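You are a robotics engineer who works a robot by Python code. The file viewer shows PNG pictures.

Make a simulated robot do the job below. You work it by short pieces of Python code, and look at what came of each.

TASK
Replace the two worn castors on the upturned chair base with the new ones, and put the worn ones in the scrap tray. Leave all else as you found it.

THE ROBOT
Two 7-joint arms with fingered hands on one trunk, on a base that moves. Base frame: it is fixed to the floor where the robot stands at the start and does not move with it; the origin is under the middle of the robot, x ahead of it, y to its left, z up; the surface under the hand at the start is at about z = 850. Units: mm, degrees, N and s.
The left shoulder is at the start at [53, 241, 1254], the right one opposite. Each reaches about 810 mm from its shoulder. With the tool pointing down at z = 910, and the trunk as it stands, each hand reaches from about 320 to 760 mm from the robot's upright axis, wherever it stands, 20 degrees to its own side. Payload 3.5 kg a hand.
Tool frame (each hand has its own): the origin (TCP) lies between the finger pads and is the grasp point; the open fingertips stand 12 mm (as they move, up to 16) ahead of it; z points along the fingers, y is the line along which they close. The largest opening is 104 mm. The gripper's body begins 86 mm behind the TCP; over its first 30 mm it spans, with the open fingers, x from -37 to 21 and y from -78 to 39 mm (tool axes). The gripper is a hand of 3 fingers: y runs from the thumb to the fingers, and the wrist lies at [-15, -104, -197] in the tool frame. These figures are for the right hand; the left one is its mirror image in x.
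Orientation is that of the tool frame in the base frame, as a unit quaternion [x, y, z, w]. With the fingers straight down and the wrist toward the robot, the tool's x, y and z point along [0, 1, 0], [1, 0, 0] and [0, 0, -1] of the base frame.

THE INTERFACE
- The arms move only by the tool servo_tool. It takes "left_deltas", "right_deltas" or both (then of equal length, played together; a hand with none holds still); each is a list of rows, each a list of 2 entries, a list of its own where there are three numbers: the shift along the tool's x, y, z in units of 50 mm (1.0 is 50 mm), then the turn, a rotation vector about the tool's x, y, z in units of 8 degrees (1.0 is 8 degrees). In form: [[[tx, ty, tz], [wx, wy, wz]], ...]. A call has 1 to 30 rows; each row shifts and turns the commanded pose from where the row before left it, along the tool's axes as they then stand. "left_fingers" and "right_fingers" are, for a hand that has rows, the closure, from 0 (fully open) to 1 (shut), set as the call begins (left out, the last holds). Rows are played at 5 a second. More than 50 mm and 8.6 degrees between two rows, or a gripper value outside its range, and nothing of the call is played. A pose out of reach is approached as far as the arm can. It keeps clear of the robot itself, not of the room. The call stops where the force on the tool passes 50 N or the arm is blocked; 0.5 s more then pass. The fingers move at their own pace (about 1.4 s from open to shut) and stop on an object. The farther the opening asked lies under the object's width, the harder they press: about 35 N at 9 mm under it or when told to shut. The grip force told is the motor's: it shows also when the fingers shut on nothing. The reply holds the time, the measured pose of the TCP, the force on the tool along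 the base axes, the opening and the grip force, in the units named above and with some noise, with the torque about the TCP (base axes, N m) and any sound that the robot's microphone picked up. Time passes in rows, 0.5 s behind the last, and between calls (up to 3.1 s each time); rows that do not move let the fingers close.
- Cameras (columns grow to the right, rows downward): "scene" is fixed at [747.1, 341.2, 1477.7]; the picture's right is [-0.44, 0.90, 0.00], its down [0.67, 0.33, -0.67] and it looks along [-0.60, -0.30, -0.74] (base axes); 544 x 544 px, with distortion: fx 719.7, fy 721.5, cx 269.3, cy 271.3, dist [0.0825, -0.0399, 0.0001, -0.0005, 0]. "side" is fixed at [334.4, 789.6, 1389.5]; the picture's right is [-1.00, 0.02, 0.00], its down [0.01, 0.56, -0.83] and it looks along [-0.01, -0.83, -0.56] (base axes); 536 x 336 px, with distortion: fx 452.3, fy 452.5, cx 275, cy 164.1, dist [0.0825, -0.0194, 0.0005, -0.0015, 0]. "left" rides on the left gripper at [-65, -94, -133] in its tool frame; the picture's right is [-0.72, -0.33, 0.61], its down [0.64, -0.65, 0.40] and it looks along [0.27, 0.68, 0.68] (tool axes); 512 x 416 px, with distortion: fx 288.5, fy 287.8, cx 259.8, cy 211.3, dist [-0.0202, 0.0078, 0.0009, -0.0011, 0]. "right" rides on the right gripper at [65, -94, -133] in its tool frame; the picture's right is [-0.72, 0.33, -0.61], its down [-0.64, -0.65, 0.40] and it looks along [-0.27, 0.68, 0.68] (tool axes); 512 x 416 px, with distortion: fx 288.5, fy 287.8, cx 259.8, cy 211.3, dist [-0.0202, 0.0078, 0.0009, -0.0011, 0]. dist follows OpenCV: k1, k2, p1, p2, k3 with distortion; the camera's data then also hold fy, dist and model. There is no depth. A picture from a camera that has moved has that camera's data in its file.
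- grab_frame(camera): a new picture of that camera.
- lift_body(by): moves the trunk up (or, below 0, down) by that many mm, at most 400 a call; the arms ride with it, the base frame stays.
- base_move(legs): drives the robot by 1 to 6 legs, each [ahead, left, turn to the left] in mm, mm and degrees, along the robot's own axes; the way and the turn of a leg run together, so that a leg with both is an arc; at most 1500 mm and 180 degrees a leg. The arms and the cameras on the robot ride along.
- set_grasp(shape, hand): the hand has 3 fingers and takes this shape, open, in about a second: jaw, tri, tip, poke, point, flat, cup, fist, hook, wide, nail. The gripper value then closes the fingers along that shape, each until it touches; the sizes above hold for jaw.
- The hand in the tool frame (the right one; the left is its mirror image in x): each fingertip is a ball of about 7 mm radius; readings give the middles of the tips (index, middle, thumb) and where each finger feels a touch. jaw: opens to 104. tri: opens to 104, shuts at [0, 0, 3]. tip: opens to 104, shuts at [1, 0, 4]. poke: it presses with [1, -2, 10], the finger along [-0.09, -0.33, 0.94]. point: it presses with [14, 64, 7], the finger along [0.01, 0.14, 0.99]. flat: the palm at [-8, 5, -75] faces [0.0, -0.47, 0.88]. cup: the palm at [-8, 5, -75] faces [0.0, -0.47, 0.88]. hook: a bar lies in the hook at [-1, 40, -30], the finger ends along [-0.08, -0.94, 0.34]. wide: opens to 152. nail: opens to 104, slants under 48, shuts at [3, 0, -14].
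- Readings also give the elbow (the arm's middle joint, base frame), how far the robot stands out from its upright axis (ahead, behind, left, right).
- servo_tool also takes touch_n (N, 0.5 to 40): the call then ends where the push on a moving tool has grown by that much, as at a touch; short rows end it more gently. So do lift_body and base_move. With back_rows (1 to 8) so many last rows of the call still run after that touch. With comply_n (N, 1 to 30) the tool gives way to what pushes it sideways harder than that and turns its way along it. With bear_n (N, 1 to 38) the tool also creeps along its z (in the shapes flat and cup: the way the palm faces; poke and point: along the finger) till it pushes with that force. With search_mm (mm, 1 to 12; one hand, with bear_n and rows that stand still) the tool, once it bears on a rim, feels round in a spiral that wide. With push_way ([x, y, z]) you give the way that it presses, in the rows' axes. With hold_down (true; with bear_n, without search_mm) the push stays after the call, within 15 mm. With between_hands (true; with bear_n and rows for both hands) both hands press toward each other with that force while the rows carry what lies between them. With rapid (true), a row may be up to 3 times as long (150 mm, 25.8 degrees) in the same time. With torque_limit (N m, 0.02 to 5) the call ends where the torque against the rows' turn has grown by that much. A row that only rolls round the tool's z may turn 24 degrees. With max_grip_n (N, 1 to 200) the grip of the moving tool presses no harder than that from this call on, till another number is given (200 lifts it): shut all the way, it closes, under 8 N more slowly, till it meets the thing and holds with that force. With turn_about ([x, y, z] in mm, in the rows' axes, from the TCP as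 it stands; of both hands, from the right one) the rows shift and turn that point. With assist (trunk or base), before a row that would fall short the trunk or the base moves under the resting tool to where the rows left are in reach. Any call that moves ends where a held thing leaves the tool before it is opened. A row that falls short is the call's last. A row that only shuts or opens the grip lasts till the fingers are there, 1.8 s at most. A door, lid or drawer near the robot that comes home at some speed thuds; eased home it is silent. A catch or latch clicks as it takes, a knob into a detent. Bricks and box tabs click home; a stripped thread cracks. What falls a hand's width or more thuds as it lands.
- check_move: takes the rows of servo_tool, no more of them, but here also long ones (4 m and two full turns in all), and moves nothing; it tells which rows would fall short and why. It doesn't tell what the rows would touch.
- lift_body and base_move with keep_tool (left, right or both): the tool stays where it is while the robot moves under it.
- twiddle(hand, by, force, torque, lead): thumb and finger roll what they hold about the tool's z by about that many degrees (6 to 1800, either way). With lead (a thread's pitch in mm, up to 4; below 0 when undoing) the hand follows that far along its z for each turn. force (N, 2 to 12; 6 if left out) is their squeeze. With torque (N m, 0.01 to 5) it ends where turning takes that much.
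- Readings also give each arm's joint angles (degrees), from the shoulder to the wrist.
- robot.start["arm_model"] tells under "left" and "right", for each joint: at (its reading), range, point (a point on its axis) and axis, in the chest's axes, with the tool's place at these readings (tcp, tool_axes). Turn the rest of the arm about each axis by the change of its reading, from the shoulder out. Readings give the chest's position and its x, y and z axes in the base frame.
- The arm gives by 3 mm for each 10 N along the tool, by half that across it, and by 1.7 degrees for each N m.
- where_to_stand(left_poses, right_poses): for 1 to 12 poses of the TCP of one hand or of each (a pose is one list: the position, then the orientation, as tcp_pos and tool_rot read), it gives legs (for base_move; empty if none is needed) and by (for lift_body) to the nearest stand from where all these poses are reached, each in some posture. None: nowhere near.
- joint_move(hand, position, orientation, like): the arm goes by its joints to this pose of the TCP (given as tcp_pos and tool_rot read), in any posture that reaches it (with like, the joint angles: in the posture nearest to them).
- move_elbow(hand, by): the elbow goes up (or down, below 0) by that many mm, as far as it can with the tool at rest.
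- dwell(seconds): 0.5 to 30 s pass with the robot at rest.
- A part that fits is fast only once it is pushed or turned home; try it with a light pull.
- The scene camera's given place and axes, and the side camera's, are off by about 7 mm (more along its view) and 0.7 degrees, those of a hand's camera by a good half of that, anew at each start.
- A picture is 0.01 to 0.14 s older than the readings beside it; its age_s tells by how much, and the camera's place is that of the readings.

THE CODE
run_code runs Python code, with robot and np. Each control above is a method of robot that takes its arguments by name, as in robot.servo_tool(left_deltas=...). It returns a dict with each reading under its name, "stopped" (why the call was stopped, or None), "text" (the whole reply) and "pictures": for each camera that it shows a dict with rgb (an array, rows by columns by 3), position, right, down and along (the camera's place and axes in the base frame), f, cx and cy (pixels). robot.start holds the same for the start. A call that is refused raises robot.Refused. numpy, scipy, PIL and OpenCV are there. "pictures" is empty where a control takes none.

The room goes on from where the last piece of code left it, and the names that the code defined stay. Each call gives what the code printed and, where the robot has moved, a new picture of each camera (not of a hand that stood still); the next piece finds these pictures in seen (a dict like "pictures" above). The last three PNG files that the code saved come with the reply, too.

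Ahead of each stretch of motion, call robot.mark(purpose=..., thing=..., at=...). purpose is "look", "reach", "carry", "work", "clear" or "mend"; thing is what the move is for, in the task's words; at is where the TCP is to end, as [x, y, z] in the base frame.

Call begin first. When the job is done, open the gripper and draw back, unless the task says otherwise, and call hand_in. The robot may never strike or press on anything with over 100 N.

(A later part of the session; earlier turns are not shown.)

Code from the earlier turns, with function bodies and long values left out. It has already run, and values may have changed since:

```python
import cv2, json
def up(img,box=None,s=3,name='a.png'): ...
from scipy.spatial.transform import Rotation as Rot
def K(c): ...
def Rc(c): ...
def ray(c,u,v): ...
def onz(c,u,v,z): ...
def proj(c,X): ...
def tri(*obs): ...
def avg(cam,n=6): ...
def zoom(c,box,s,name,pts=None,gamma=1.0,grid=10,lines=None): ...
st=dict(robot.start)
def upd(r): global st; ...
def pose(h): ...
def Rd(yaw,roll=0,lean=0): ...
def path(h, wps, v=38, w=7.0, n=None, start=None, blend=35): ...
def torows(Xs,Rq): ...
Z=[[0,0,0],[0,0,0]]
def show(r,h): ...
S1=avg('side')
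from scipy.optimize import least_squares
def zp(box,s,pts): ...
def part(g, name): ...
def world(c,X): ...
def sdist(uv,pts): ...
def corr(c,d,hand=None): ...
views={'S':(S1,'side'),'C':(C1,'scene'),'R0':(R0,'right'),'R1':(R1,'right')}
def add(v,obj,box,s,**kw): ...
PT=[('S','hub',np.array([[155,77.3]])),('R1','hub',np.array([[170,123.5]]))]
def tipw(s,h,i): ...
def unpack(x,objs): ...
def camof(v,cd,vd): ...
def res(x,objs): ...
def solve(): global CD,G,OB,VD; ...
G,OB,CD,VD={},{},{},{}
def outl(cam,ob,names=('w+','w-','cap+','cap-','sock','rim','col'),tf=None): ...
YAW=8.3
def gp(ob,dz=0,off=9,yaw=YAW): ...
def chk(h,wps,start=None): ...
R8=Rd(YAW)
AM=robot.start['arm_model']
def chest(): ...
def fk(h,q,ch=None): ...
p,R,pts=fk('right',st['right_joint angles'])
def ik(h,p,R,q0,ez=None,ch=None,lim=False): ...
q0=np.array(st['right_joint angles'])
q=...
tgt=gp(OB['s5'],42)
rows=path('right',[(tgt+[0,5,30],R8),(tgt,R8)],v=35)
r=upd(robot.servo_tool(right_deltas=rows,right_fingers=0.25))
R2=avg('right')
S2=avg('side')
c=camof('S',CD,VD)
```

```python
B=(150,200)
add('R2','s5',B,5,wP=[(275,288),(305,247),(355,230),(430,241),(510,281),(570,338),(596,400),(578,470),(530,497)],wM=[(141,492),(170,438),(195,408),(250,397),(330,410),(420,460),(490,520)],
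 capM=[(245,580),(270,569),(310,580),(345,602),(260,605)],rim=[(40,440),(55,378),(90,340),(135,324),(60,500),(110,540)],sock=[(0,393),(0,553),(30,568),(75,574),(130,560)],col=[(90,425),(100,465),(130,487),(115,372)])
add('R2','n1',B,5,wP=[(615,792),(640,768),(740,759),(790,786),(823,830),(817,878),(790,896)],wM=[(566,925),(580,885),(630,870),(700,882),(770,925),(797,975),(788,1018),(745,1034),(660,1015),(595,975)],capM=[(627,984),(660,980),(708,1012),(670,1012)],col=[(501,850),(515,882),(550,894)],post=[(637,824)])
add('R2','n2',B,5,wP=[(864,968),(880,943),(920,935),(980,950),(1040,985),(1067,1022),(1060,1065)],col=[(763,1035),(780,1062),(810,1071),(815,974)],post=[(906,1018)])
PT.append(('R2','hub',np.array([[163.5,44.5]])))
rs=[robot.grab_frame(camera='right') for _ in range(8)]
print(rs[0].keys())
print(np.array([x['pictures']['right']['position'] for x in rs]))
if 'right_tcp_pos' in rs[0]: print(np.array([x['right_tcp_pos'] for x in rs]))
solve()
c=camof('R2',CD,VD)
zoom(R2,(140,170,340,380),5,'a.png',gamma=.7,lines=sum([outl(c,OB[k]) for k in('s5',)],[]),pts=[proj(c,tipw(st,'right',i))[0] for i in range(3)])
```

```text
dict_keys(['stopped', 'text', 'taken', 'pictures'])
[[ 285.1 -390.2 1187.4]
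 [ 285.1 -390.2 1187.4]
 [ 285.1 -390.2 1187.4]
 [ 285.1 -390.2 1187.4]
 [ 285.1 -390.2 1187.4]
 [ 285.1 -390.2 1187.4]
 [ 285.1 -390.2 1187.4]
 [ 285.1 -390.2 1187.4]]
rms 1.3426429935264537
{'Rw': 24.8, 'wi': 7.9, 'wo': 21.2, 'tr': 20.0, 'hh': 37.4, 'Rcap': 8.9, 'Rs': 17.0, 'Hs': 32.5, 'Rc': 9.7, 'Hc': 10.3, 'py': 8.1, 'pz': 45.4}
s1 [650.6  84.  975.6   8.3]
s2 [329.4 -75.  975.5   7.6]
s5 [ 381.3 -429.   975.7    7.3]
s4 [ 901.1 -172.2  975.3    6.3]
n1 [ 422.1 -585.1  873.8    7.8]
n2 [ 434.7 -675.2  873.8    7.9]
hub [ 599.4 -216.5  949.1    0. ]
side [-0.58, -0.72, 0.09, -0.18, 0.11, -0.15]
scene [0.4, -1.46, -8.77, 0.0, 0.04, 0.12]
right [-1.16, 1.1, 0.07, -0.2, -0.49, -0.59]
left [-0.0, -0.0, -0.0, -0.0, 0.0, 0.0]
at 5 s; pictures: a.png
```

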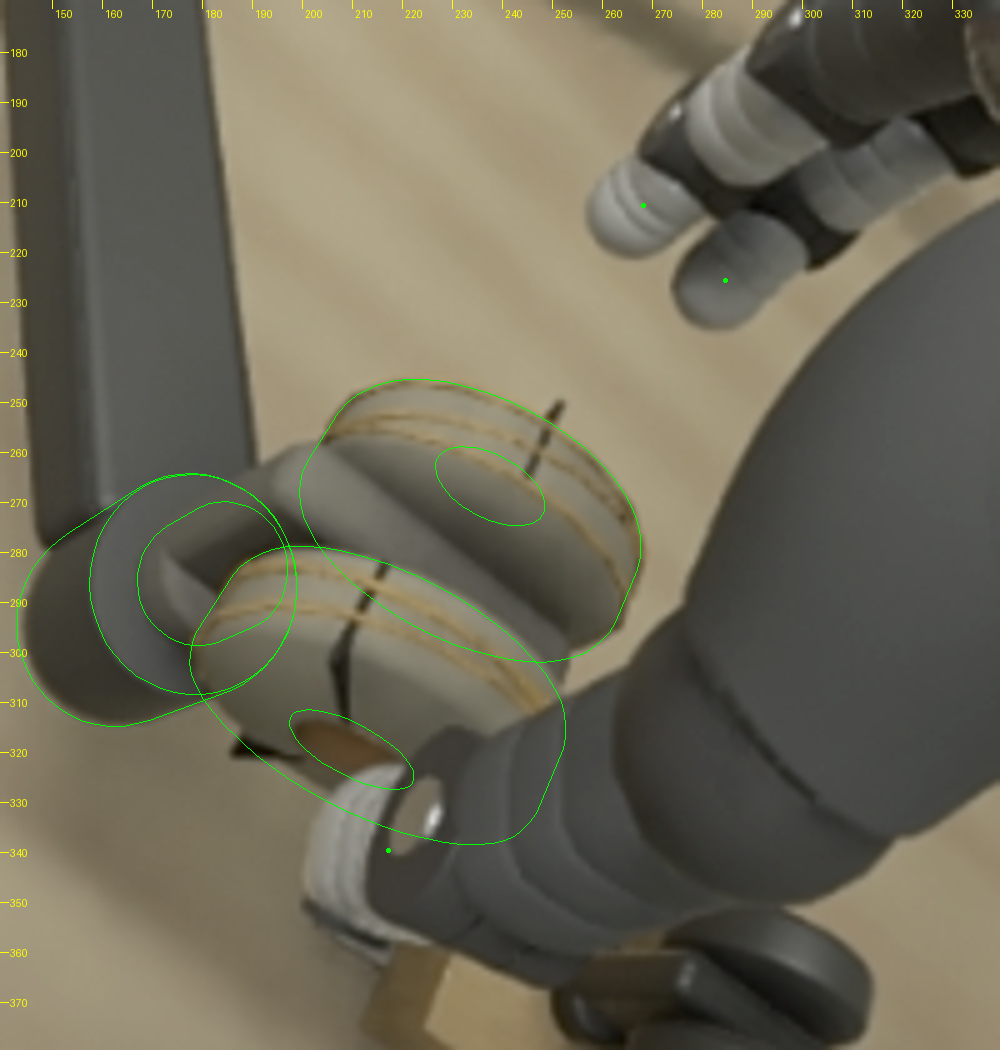

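```python
R8=Rd(8.0);YAW=8.0
tgt=gp(OB['s5'],-1,off=8,yaw=8)
print(tgt)
r=upd(robot.servo_tool(right_deltas=path('right',[(tgt,R8)],v=18),right_fingers=0.38)); show(r,'right')
if not r['stopped']:
    r=upd(robot.servo_tool(right_deltas=[Z],right_fingers=1.0)); show(r,'right'); print(r['text'])
R3=avg('right',4)
c=corr(R3,CD['right'])
zoom(R3,(140,170,340,380),5,'a.png',gamma=.7,lines=sum([outl(c,OB[k]) for k in('s5',)],[]),pts=[proj(c,tipw(st,'right',i))[0] for i in range(3)])
```

```text
[ 383.  -440.8 1013.2]
stopped: None | t 5.9
right {'tcp_pos': [381.9, -439.9, 1013.2], 'tool_rot': [0.656, 0.755, 0.002, -0.002], 'wrist_force': [-0.1, -0.4, 0.4], 'ft_torque': [0.02, 0.01, 0.0], 'opening': 63.1, 'finger_force': 0.0, 'shape': 'jaw', 'fingertips': [[5.2, 38.0, 3.8], [-11.3, 39.0, 3.7], [0.7, -40.2, 2.7]], 'joint angles': [85.2, 103.1, -90.1, 123.6, -104.4, 44.5, -161.9], 'elbow': [11.8, -541.8, 1257.1]}
stopped: None | t 7.6
right {'tcp_pos': [381.9, -439.6, 1012.9], 'tool_rot': [0.656, 0.755, 0.002, -0.002], 'wrist_force': [0.1, 0.1, 0.7], 'mean force': [0.43, -0.04, 0.35], 'ft_torque': [-0.02, 0.05, 0.03], 'opening': 34.7, 'finger_force': 35.0, 'shape': 'jaw', 'fingertips': [[6.1, 25.8, 3.8], [-11.1, 25.9, 3.4], [-0.8, -26.6, 3.8]], 'touch': [[6.0, 21.6, 4.1], [-10.7, 21.6, 4.6], [-0.8, -23.3, 2.8]], 'joint angles': [85.1, 103.1, -90.2, 123.5, -104.4, 44.4, -161.9], 'elbow': [11.8, -541.8, 1257.1]}
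time_s: 7.6
left_tcp_pos: [301.6, 448.6, 1074.4]
left_tool_rot: [0.707, 0.707, 0.0, -0.001]
left_wrist_force: [0.6, -0.1, 0.1]
left_mean force: [0.11, -0.13, -0.19]
left_ft_torque: [-0.02, 0.02, -0.01]
left_opening: 103.4
left_finger_force: 0.0
left_shape: jaw
left_fingertips: [[-5.8, 57.6, 2.3], [11.1, 59.5, 4.3], [0.0, -59.4, 2.3]]
left_joint angles: [-38.3, 54.9, 67.7, 137.2, 75.6, -84.2, 13.8]
left_elbow: [-42.5, 503.3, 1134.1]
right_tcp_pos: [381.9, -439.6, 1012.9]
right_tool_rot: [0.656, 0.755, 0.002, -0.002]
right_wrist_force: [0.1, 0.1, 0.7]
right_mean force: [0.43, -0.04, 0.35]
right_ft_torque: [-0.02, 0.05, 0.03]
right_opening: 34.7
right_finger_force: 35.0
right_shape: jaw
right_fingertips: [[6.1, 25.8, 3.8], [-11.1, 25.9, 3.4], [-0.8, -26.6, 3.8]]
right_touch: [[6.0, 21.6, 4.1], [-10.7, 21.6, 4.6], [-0.8, -23.3, 2.8]]
right_joint angles: [85.1, 103.1, -90.2, 123.5, -104.4, 44.4, -161.9]
right_elbow: [11.8, -541.8, 1257.1]
right joints allow a turn about the tool's z of: [340.0, 0.0]
trunk travel left (down, up): [-350.0, 404.0]
robot x, y, heading: [-1.1, -0.2, -0.0]
stands out: [446.0, 240.0, 568.0, 600.0]
chest position: [33.0, -0.1, 1253.5]
chest axes: [[0.9957, 0.0, -0.0922], [0.0, 1.0, -0.0001], [0.0922, 0.0001, 0.9957]]
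at 8 s; pictures: scene, right, side, a.png
```

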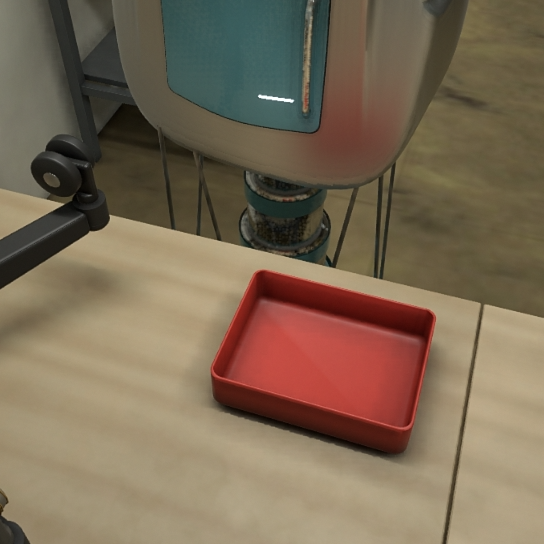

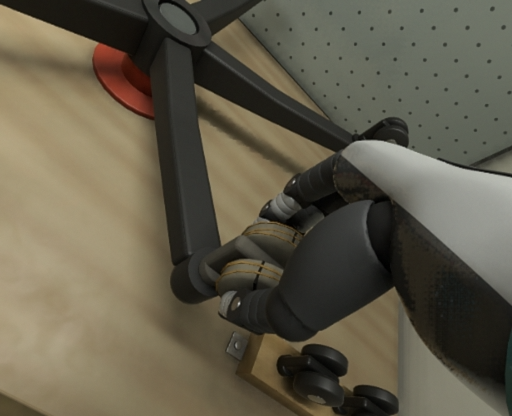

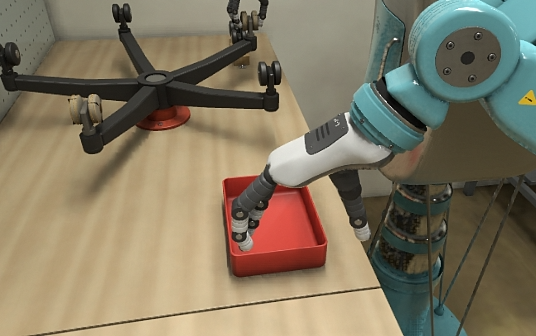

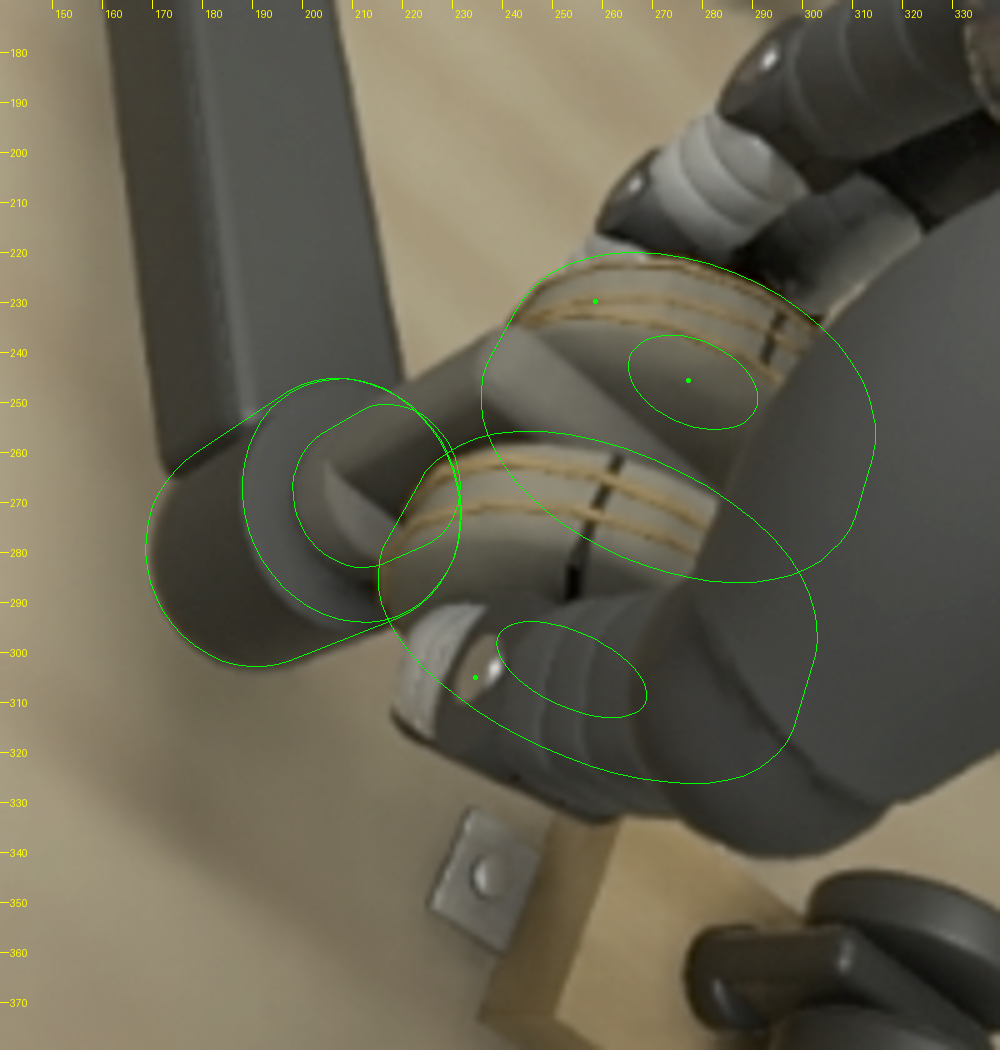

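```python
grip5=pose('right')
def upz(dz,n,h='right'):
    p,R=pose(h); t=R.inv().apply([0,0,dz/n])/50; return [[t.tolist(),[0,0,0]]]*n
robot.mark(purpose="work",thing="worn castor on the right-hand leg",at=(grip5[0]+[0,0,45]).round().tolist())
r=upd(robot.servo_tool(right_deltas=upz(16,5))); show(r,'right'); print([l for l in r['text'].split('\n') if not l.startswith(('left','right'))])
R4=avg('right',3);C4=avg('scene',3)
c=corr(R4,CD['right'])
zoom(R4,(140,170,340,380),5,'a.png',gamma=.7,lines=sum([outl(c,OB[k]) for k in('s5',)],[]))
zoom(C4,(20,120,130,240),6,'b.png',gamma=.55,lines=outl(camof('C',CD,VD),OB['s2']))
```

```text
stopped: None | t 8.9
right {'tcp_pos': [381.9, -438.5, 1021.5], 'tool_rot': [0.655, 0.756, 0.001, -0.006], 'wrist_force': [4.4, 4.8, -16.5], 'ft_torque': [0.15, -0.03, 0.02], 'opening': 32.3, 'finger_force': 34.7, 'shape': 'jaw', 'fingertips': [[6.1, 25.8, 3.8], [-11.5, 26.7, 5.1], [0.0, -25.8, 3.1]], 'touch': [[5.6, 23.1, 4.7], [-10.6, 23.1, 4.7], [-0.5, -21.9, 2.5]], 'joint angles': [89.8, 103.2, -92.2, 123.7, -102.7, 47.4, -163.1], 'elbow': [13.2, -543.2, 1257.5]}
['time_s: 8.9', 'trunk travel left (down, up): [-350.0, 404.0]', 'robot x, y, heading: [-1.1, -0.2, -0.0]', 'stands out: [446.0, 240.0, 567.0, 601.0]', 'chest position: [34.6, -1.1, 1254.8]', 'chest axes: [[0.9956, 0.0002, -0.0932], [-0.0001, 1.0, 0.0004], [0.0932, -0.0004, 0.9956]]']
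at 9 s; pictures: scene, right, side, a.png, b.png
```

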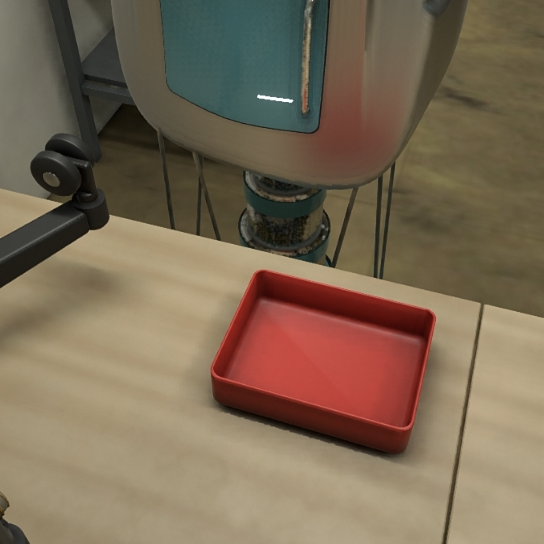

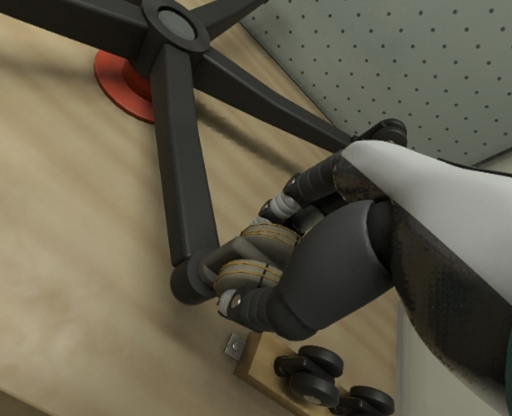

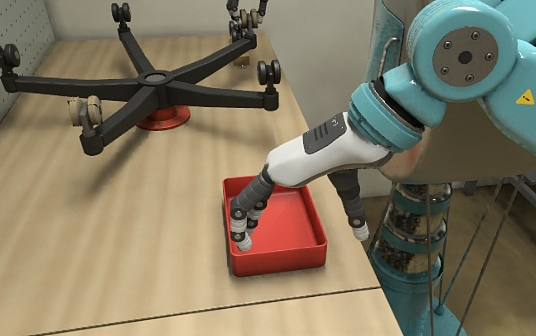

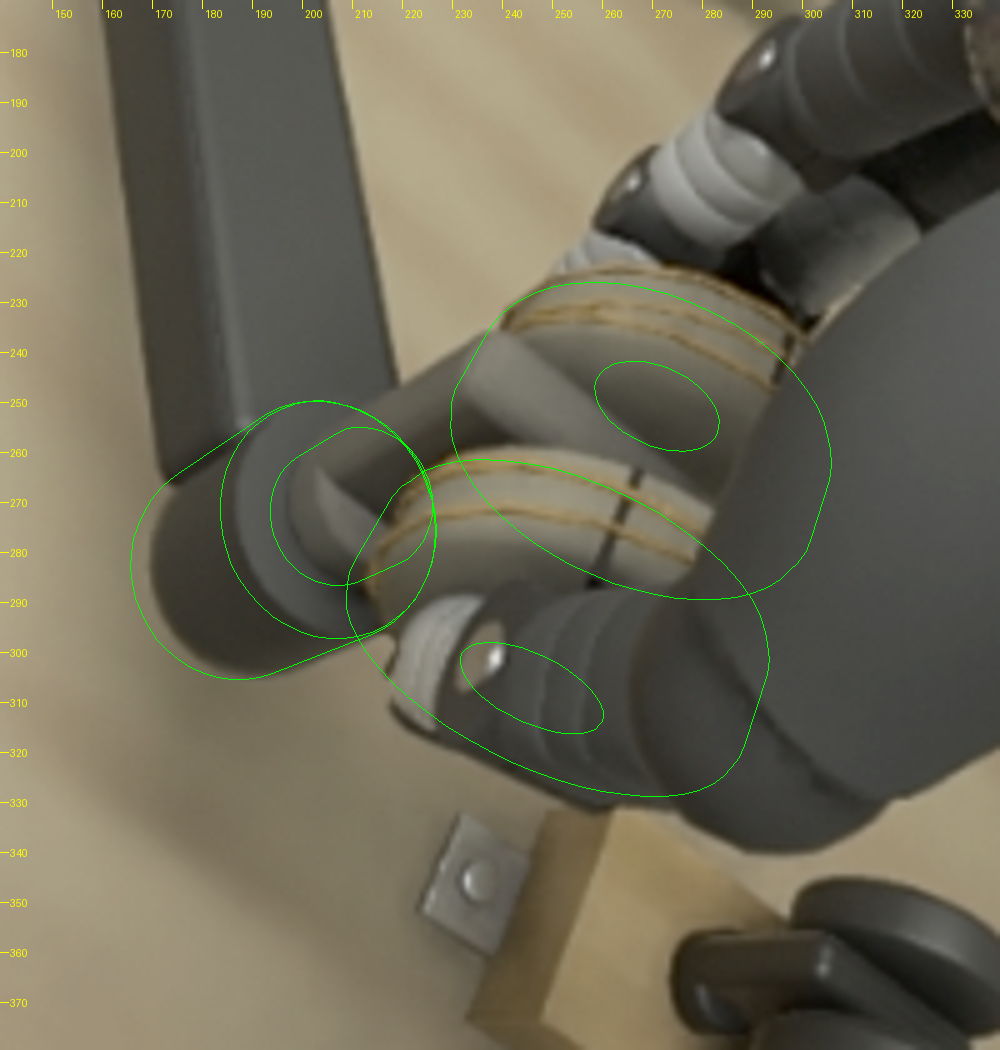

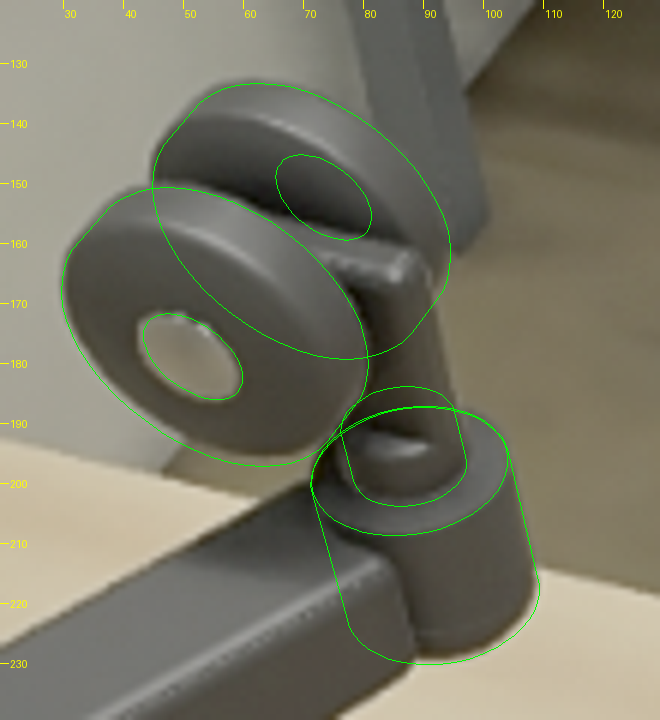

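```python
S4=avg('side',5)
def shift(a,b,box):
    A=cv2.cvtColor(a['rgb'],cv2.COLOR_RGB2GRAY).astype(np.float32);Bq=cv2.cvtColor(b['rgb'],cv2.COLOR_RGB2GRAY).astype(np.float32)
    T=A[box[1]:box[3],box[0]:box[2]]; W=np.array([[1,0,box[0]],[0,1,box[1]]],np.float32)
    try: _,W=cv2.findTransformECC(T,Bq,W,cv2.MOTION_TRANSLATION,(3,100,1e-5),None,1)
    except Exception as e: return None
    return np.round(W[:,2]-box[:2],2).tolist()
BX=dict(s1=(76,135,106,157),s2=(258,92,283,114),s3=(108,1,136,30),s4=(1,41,24,70),hub=(143,71,168,84),flange=(140,116,192,133),s5=(243,40,260,54))
for k,b in BX.items(): print(k,shift(S1,S4,b))
zoom(S1,(0,0,300,170),4,'a.png',gamma=.6);zoom(S4,(0,0,300,170),4,'b.png',gamma=.6)
zoom(R4,(80,0,230,140),7,'c.png',gamma=.6)
```

```text
s1 [0.09, 1.54]
s2 [-0.35, -0.74]
s3 [-0.64, -0.62]
s4 [-0.26, 1.48]
hub [-0.16, -0.03]
flange [-0.01, 0.01]
s5 [-0.23, -1.73]
at 9 s; pictures: a.png, b.png, c.png
```

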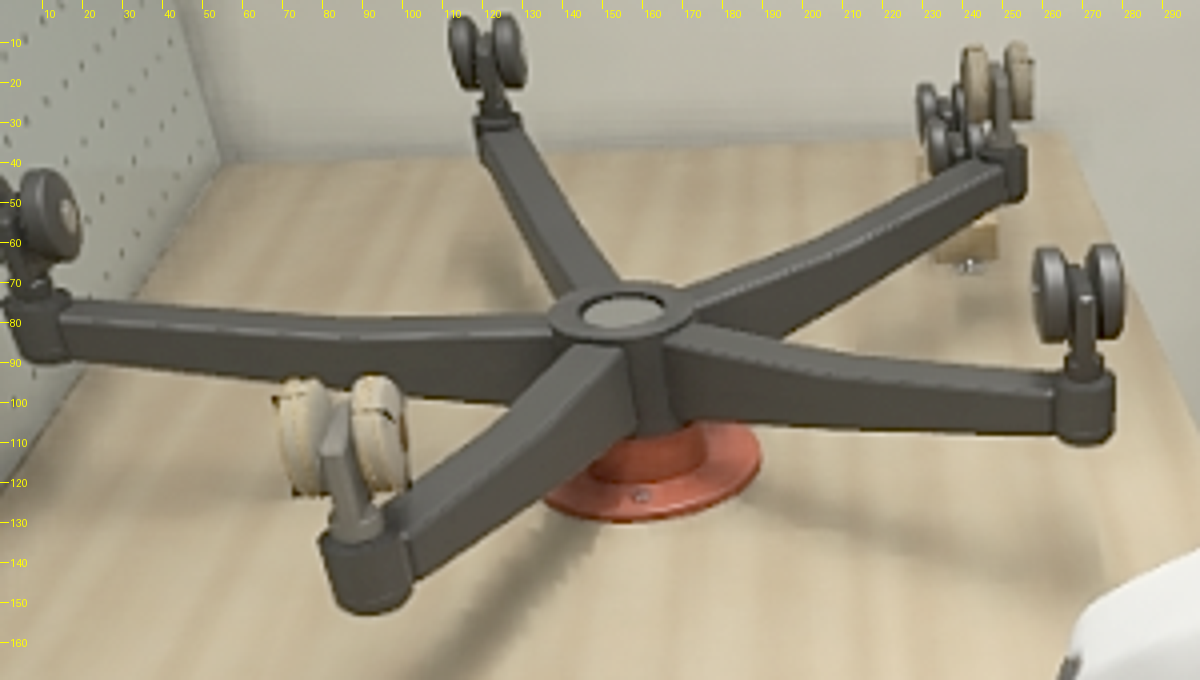

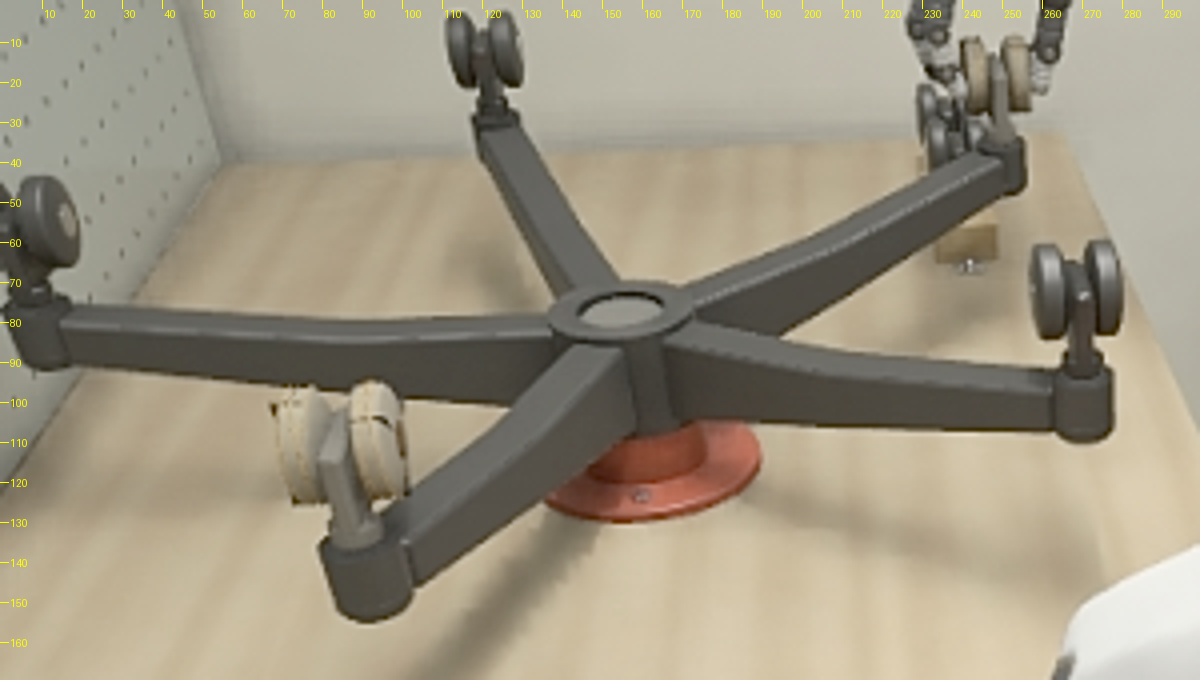

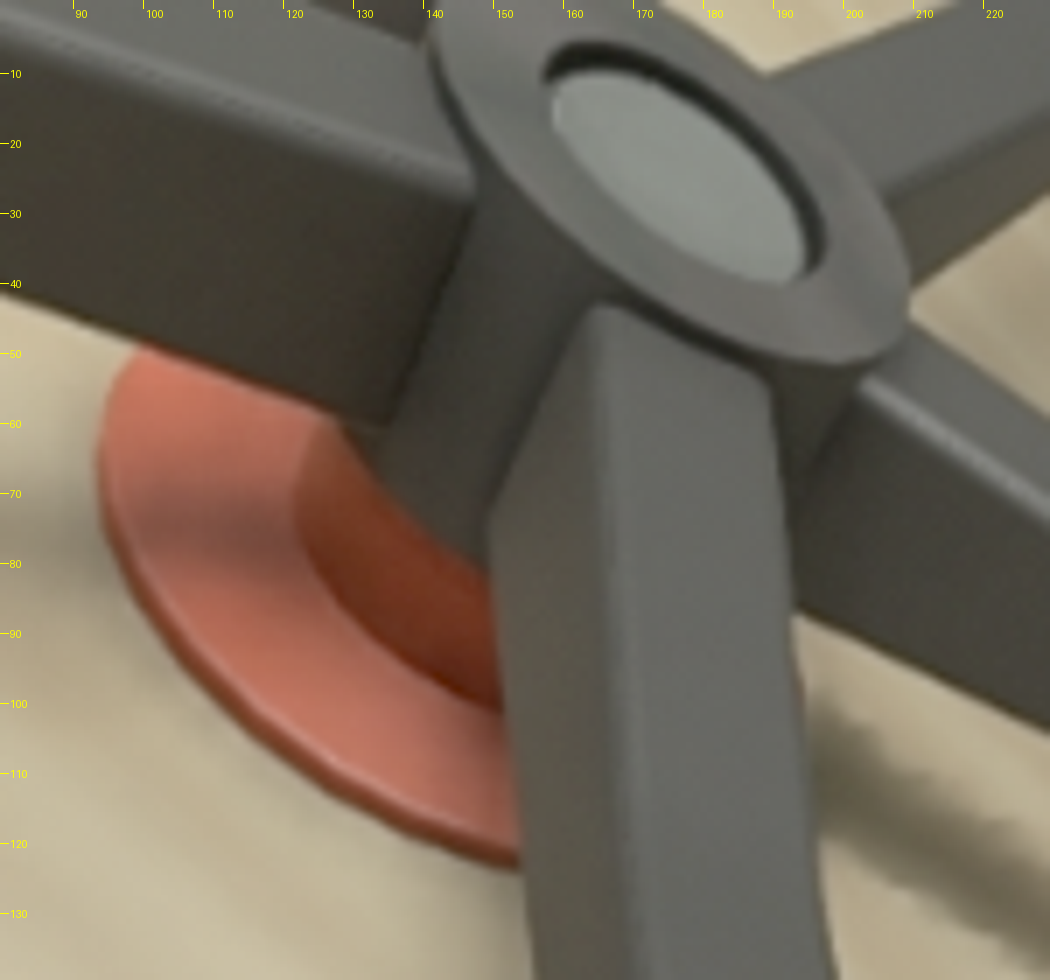

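```python
def mv(d,n,h='right'):
    p,R=pose(h); t=R.inv().apply(np.array(d,float)/n)/50; return [[t.tolist(),[0,0,0]]]*n
def rest(r): print([l for l in r['text'].split('\n') if not l.startswith(('left','right','trunk','robot x','stands','chest'))])
r=upd(robot.servo_tool(right_deltas=mv([.8,.8,9],3))); show(r,'right'); rest(r)
R5=avg('right',3);S5=avg('side',4)
for k,b in BX.items(): print(k,shift(S1,S5,b))
c=corr(R5,CD['right'])
zoom(R5,(140,170,340,380),5,'a.png',gamma=.7,lines=sum([outl(c,OB[k]) for k in('s5',)],[]))
zoom(R5,(80,0,230,140),5,'c.png',gamma=.6)
```

```text
stopped: None | t 10.1
right {'tcp_pos': [383.0, -439.2, 1029.3], 'tool_rot': [0.656, 0.755, 0.001, -0.007], 'wrist_force': [3.4, 3.6, -17.7], 'ft_torque': [0.16, -0.09, 0.03], 'opening': 32.2, 'finger_force': 34.7, 'shape': 'jaw', 'fingertips': [[6.1, 25.8, 3.8], [-12.2, 27.3, 5.1], [0.0, -25.8, 3.1]], 'touch': [[5.9, 22.3, 3.8], [-11.5, 23.5, 4.5], [-0.3, -21.8, 3.6]], 'joint angles': [90.2, 103.3, -90.9, 123.7, -101.4, 48.8, -163.6], 'elbow': [11.8, -538.0, 1255.3]}
['time_s: 10.1']
s1 [-0.05, 1.6]
s2 [-0.38, -0.69]
s3 [-0.61, -0.63]
s4 [-0.26, 1.49]
hub [-0.19, -0.05]
flange [-0.01, 0.01]
s5 [-0.16, -1.76]
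at 10 s; pictures: scene, right, side, a.png, c.png
```

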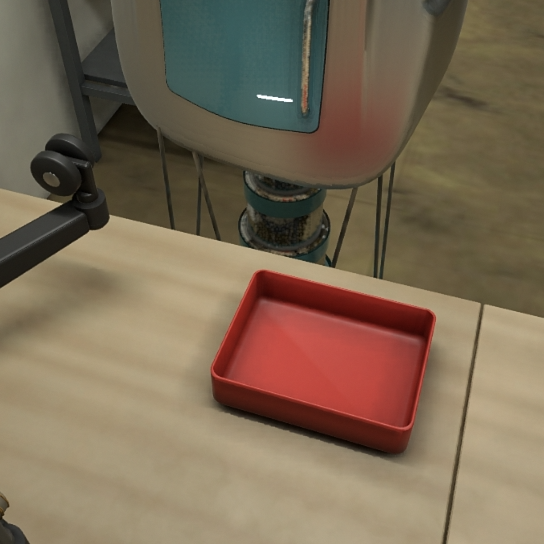

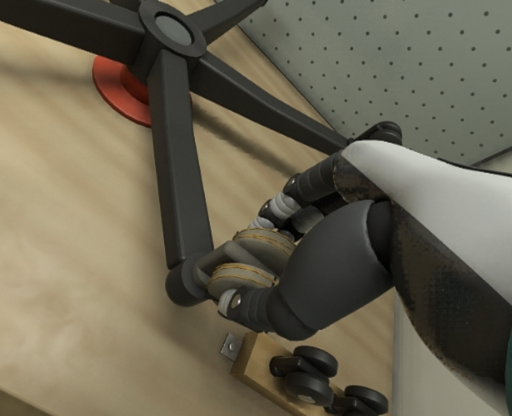

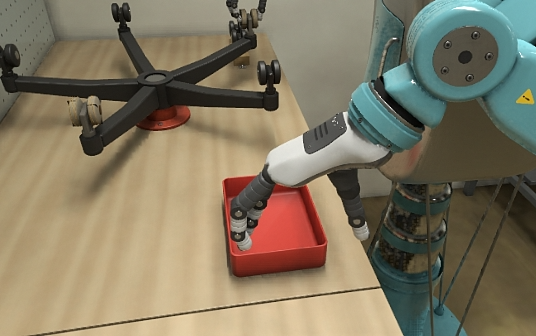

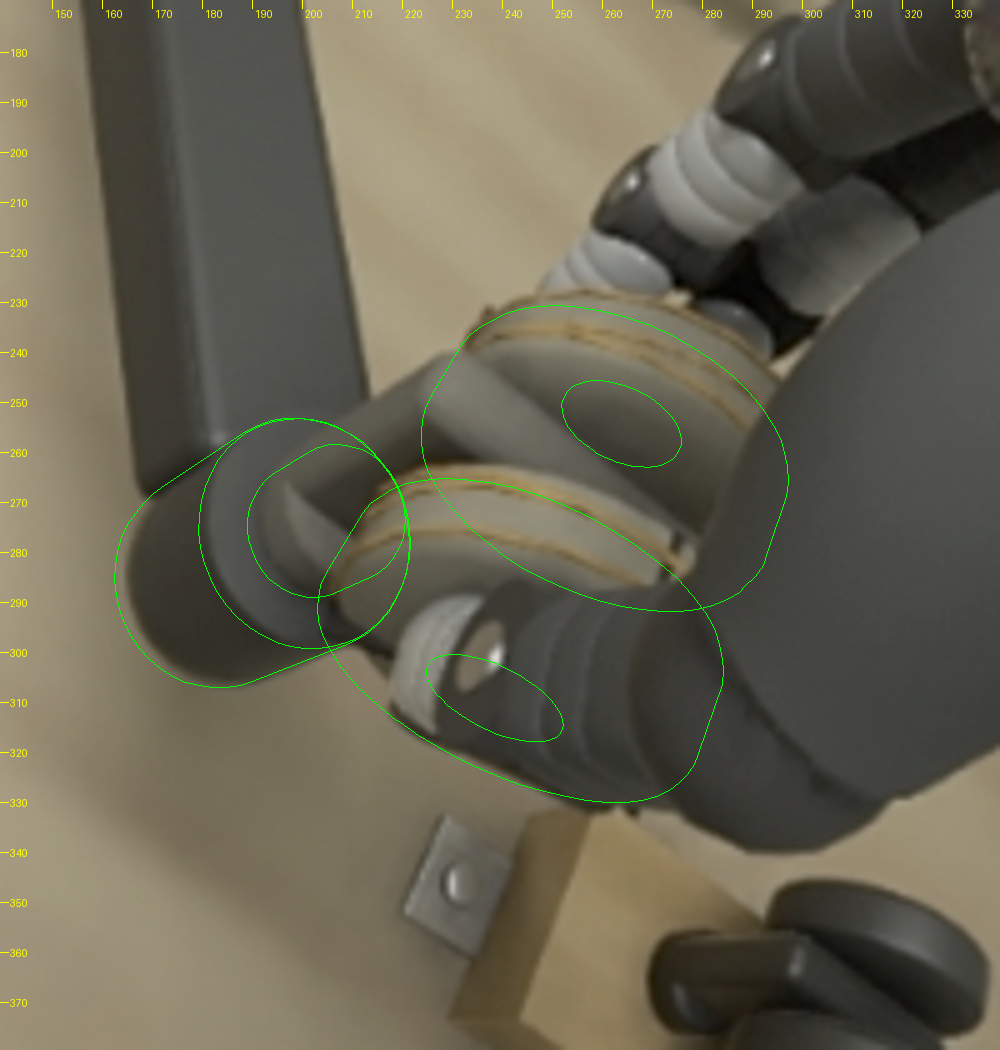

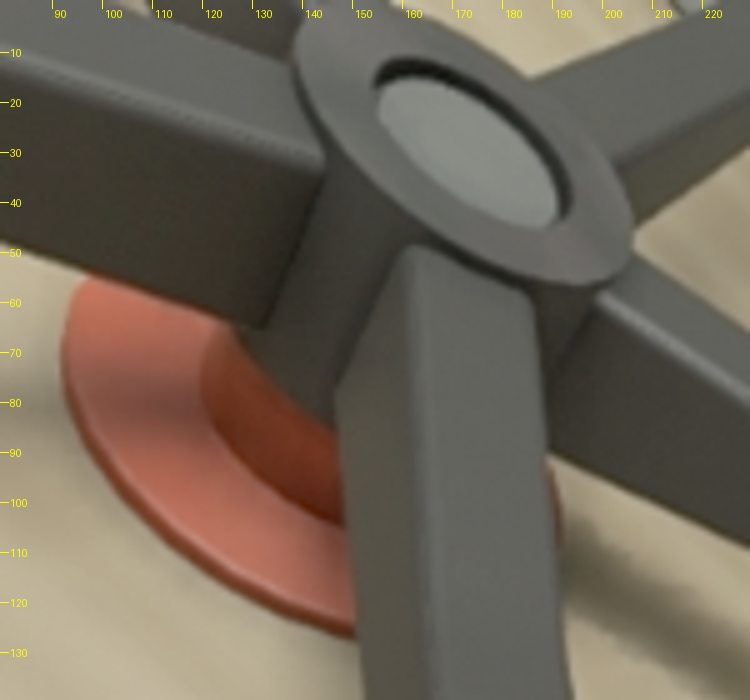

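```python
xt=R8.apply([1,0,0])
robot.mark(purpose="mend",thing="worn castor on the right-hand leg",at=[383,-447,1016])
r=upd(robot.servo_tool(right_deltas=mv([-.8,-.8,-12],2))); show(r,'right')
r=upd(robot.servo_tool(right_deltas=[Z]+mv(-7.8*xt+[0.5,0,-10],3),right_fingers=0.48)); show(r,'right')
R6=avg('right',3)
c=corr(R6,CD['right'])
zoom(R6,(140,170,340,380),5,'a.png',gamma=.7,lines=sum([outl(c,OB[k]) for k in('s5',)],[]),pts=[proj(c,tipw(st,'right',i))[0] for i in range(3)])
S6=avg('side',4)
for k,b in BX.items(): print(k,shift(S1,S6,b))
p,R=pose('right'); print('axle in tool',R.inv().apply(world(OB['s5'],[0,-G['tr'],G['hh']])-p))
```

```text
stopped: None | t 11.1
right {'tcp_pos': [382.1, -441.0, 1024.9], 'tool_rot': [0.655, 0.755, 0.003, 0.0], 'wrist_force': [1.8, 2.0, -3.8], 'ft_torque': [0.07, -0.07, 0.05], 'opening': 32.5, 'finger_force': 34.9, 'shape': 'jaw', 'fingertips': [[6.1, 25.8, 3.8], [-12.0, 26.8, 4.6], [0.0, -25.8, 3.1]], 'touch': [[6.4, 21.8, 4.3], [-12.2, 22.4, 4.0], [-0.3, -21.8, 2.9]], 'joint angles': [89.3, 103.5, -91.5, 123.6, -102.6, 47.0, -163.4], 'elbow': [9.2, -542.5, 1257.5]}
stopped: None | t 13.2
right {'tcp_pos': [382.3, -449.4, 1016.4], 'tool_rot': [0.656, 0.755, 0.002, 0.0], 'wrist_force': [0.3, 0.0, 0.1], 'ft_torque': [0.01, -0.02, 0.01], 'opening': 54.0, 'finger_force': 0.1, 'shape': 'jaw', 'fingertips': [[6.0, 33.4, 3.8], [-11.0, 33.6, 3.9], [-0.5, -34.9, 2.5]], 'joint angles': [88.4, 103.2, -92.4, 121.7, -102.4, 45.2, -164.9], 'elbow': [11.2, -542.1, 1255.7]}
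s1 [0.6, -0.12]
s2 [0.17, -0.15]
s3 [-0.17, 0.02]
s4 [0.11, 0.08]
hub [-0.02, -0.04]
flange [0.01, -0.02]
s5 [-0.06, -0.09]
axle in tool [0.4 1.6 3.2]
at 13 s; pictures: scene, right, side, a.png
```

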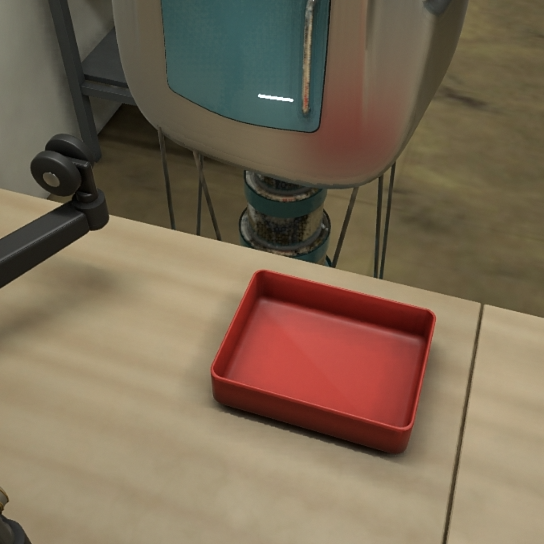

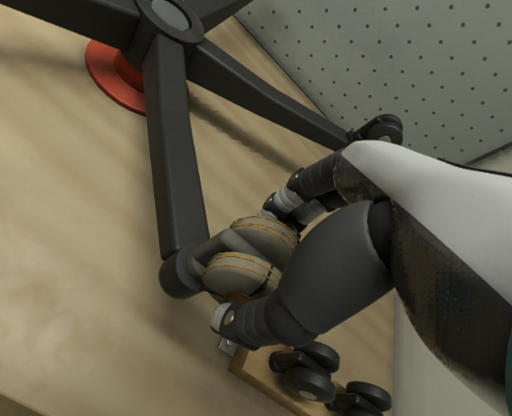

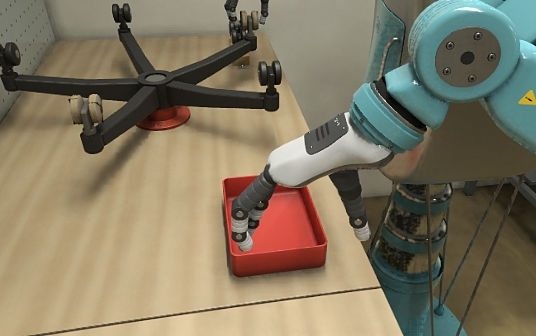

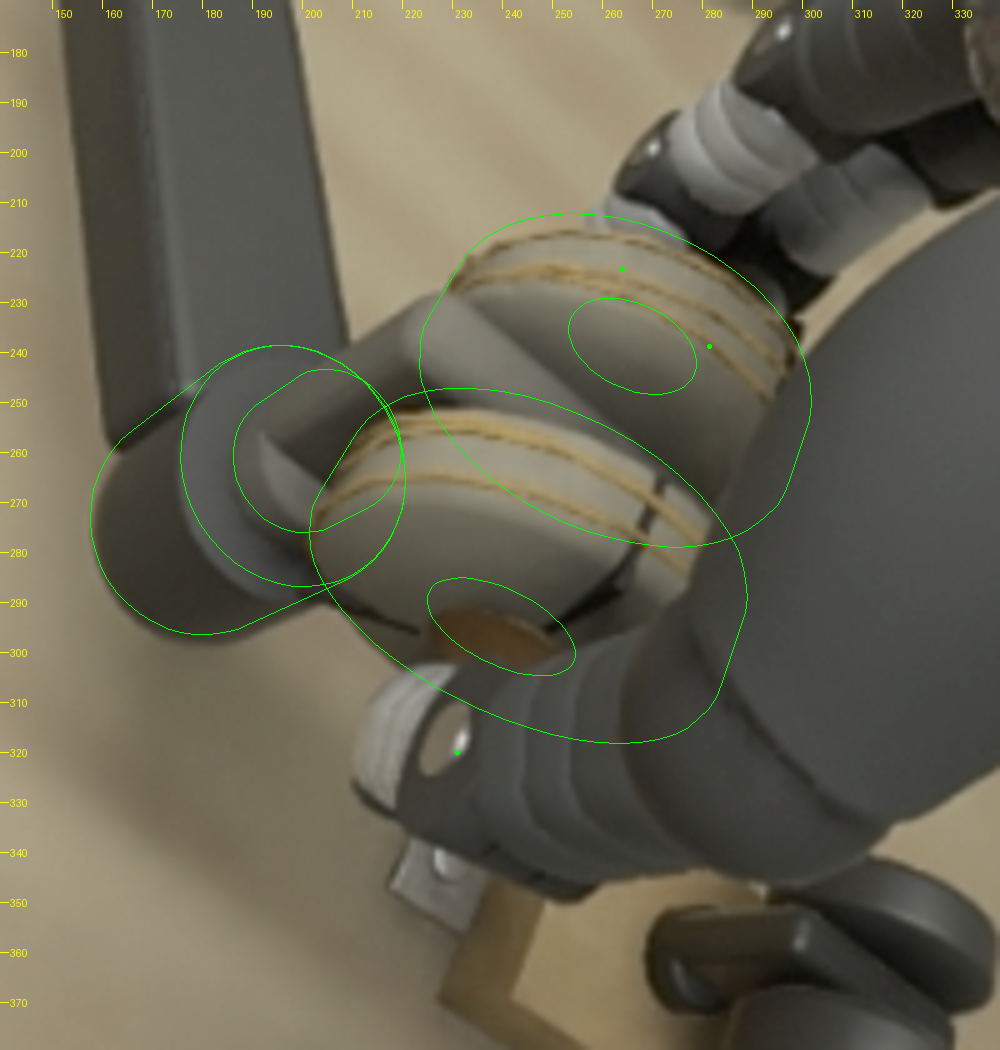

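```python
r=upd(robot.servo_tool(right_deltas=[Z],right_fingers=1.0)); show(r,'right')
grip5=pose('right'); R7=avg('right',3)
robot.mark(purpose="work",thing="worn castor on the right-hand leg",at=(grip5[0]+[0,0,45]).round().tolist())
r=upd(robot.servo_tool(right_deltas=mv([1,1,26],7))); show(r,'right'); rest(r)
R8_=avg('right',3);S8=avg('side',4)
for k,b in BX.items(): print(k,shift(S1,S8,b))
zoom(R7,(140,170,340,380),4,'b.png',gamma=.7)
zoom(R8_,(140,170,340,380),4,'a.png',gamma=.7)
```

```text
stopped: None | t 14.3
right {'tcp_pos': [382.2, -449.3, 1016.0], 'tool_rot': [0.656, 0.755, 0.002, 0.0], 'wrist_force': [-0.1, -0.7, 0.0], 'mean force': [0.06, 0.08, -0.08], 'ft_torque': [0.02, 0.02, -0.01], 'opening': 39.0, 'finger_force': 35.6, 'shape': 'jaw', 'fingertips': [[5.4, 24.2, 3.7], [-10.4, 26.2, 4.0], [-0.1, -27.8, 2.5]], 'touch': [[6.2, 21.2, 3.8], [-11.0, 20.6, 3.6], [-0.5, -23.4, 3.2]], 'joint angles': [88.4, 103.2, -92.4, 121.8, -102.5, 45.2, -164.9], 'elbow': [11.2, -542.1, 1255.7]}
stopped: None | t 16.1
right {'tcp_pos': [383.8, -449.6, 1042.0], 'tool_rot': [0.656, 0.755, 0.001, 0.001], 'wrist_force': [0.4, -0.5, -1.2], 'ft_torque': [0.03, 0.01, -0.09], 'opening': 32.5, 'finger_force': 35.1, 'shape': 'jaw', 'fingertips': [[5.4, 24.2, 3.7], [-10.4, 26.2, 4.0], [1.9, -26.1, 3.4]], 'touch': [[5.8, 21.6, 3.7], [-11.0, 21.8, 3.9], [1.0, -22.5, 3.2]], 'joint angles': [89.7, 103.6, -88.2, 122.3, -99.1, 50.0, -166.0], 'elbow': [9.7, -539.3, 1260.4]}
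['time_s: 16.1', 'heard: pop']
s1 [1.59, -0.01]
s2 [0.51, -0.49]
s3 [-1.0, 0.12]
s4 [-0.35, 0.39]
hub [0.03, -0.03]
flange [0.05, -0.0]
s5 [-0.75, -0.13]
at 16 s; pictures: scene, right, side, b.png, a.png
```

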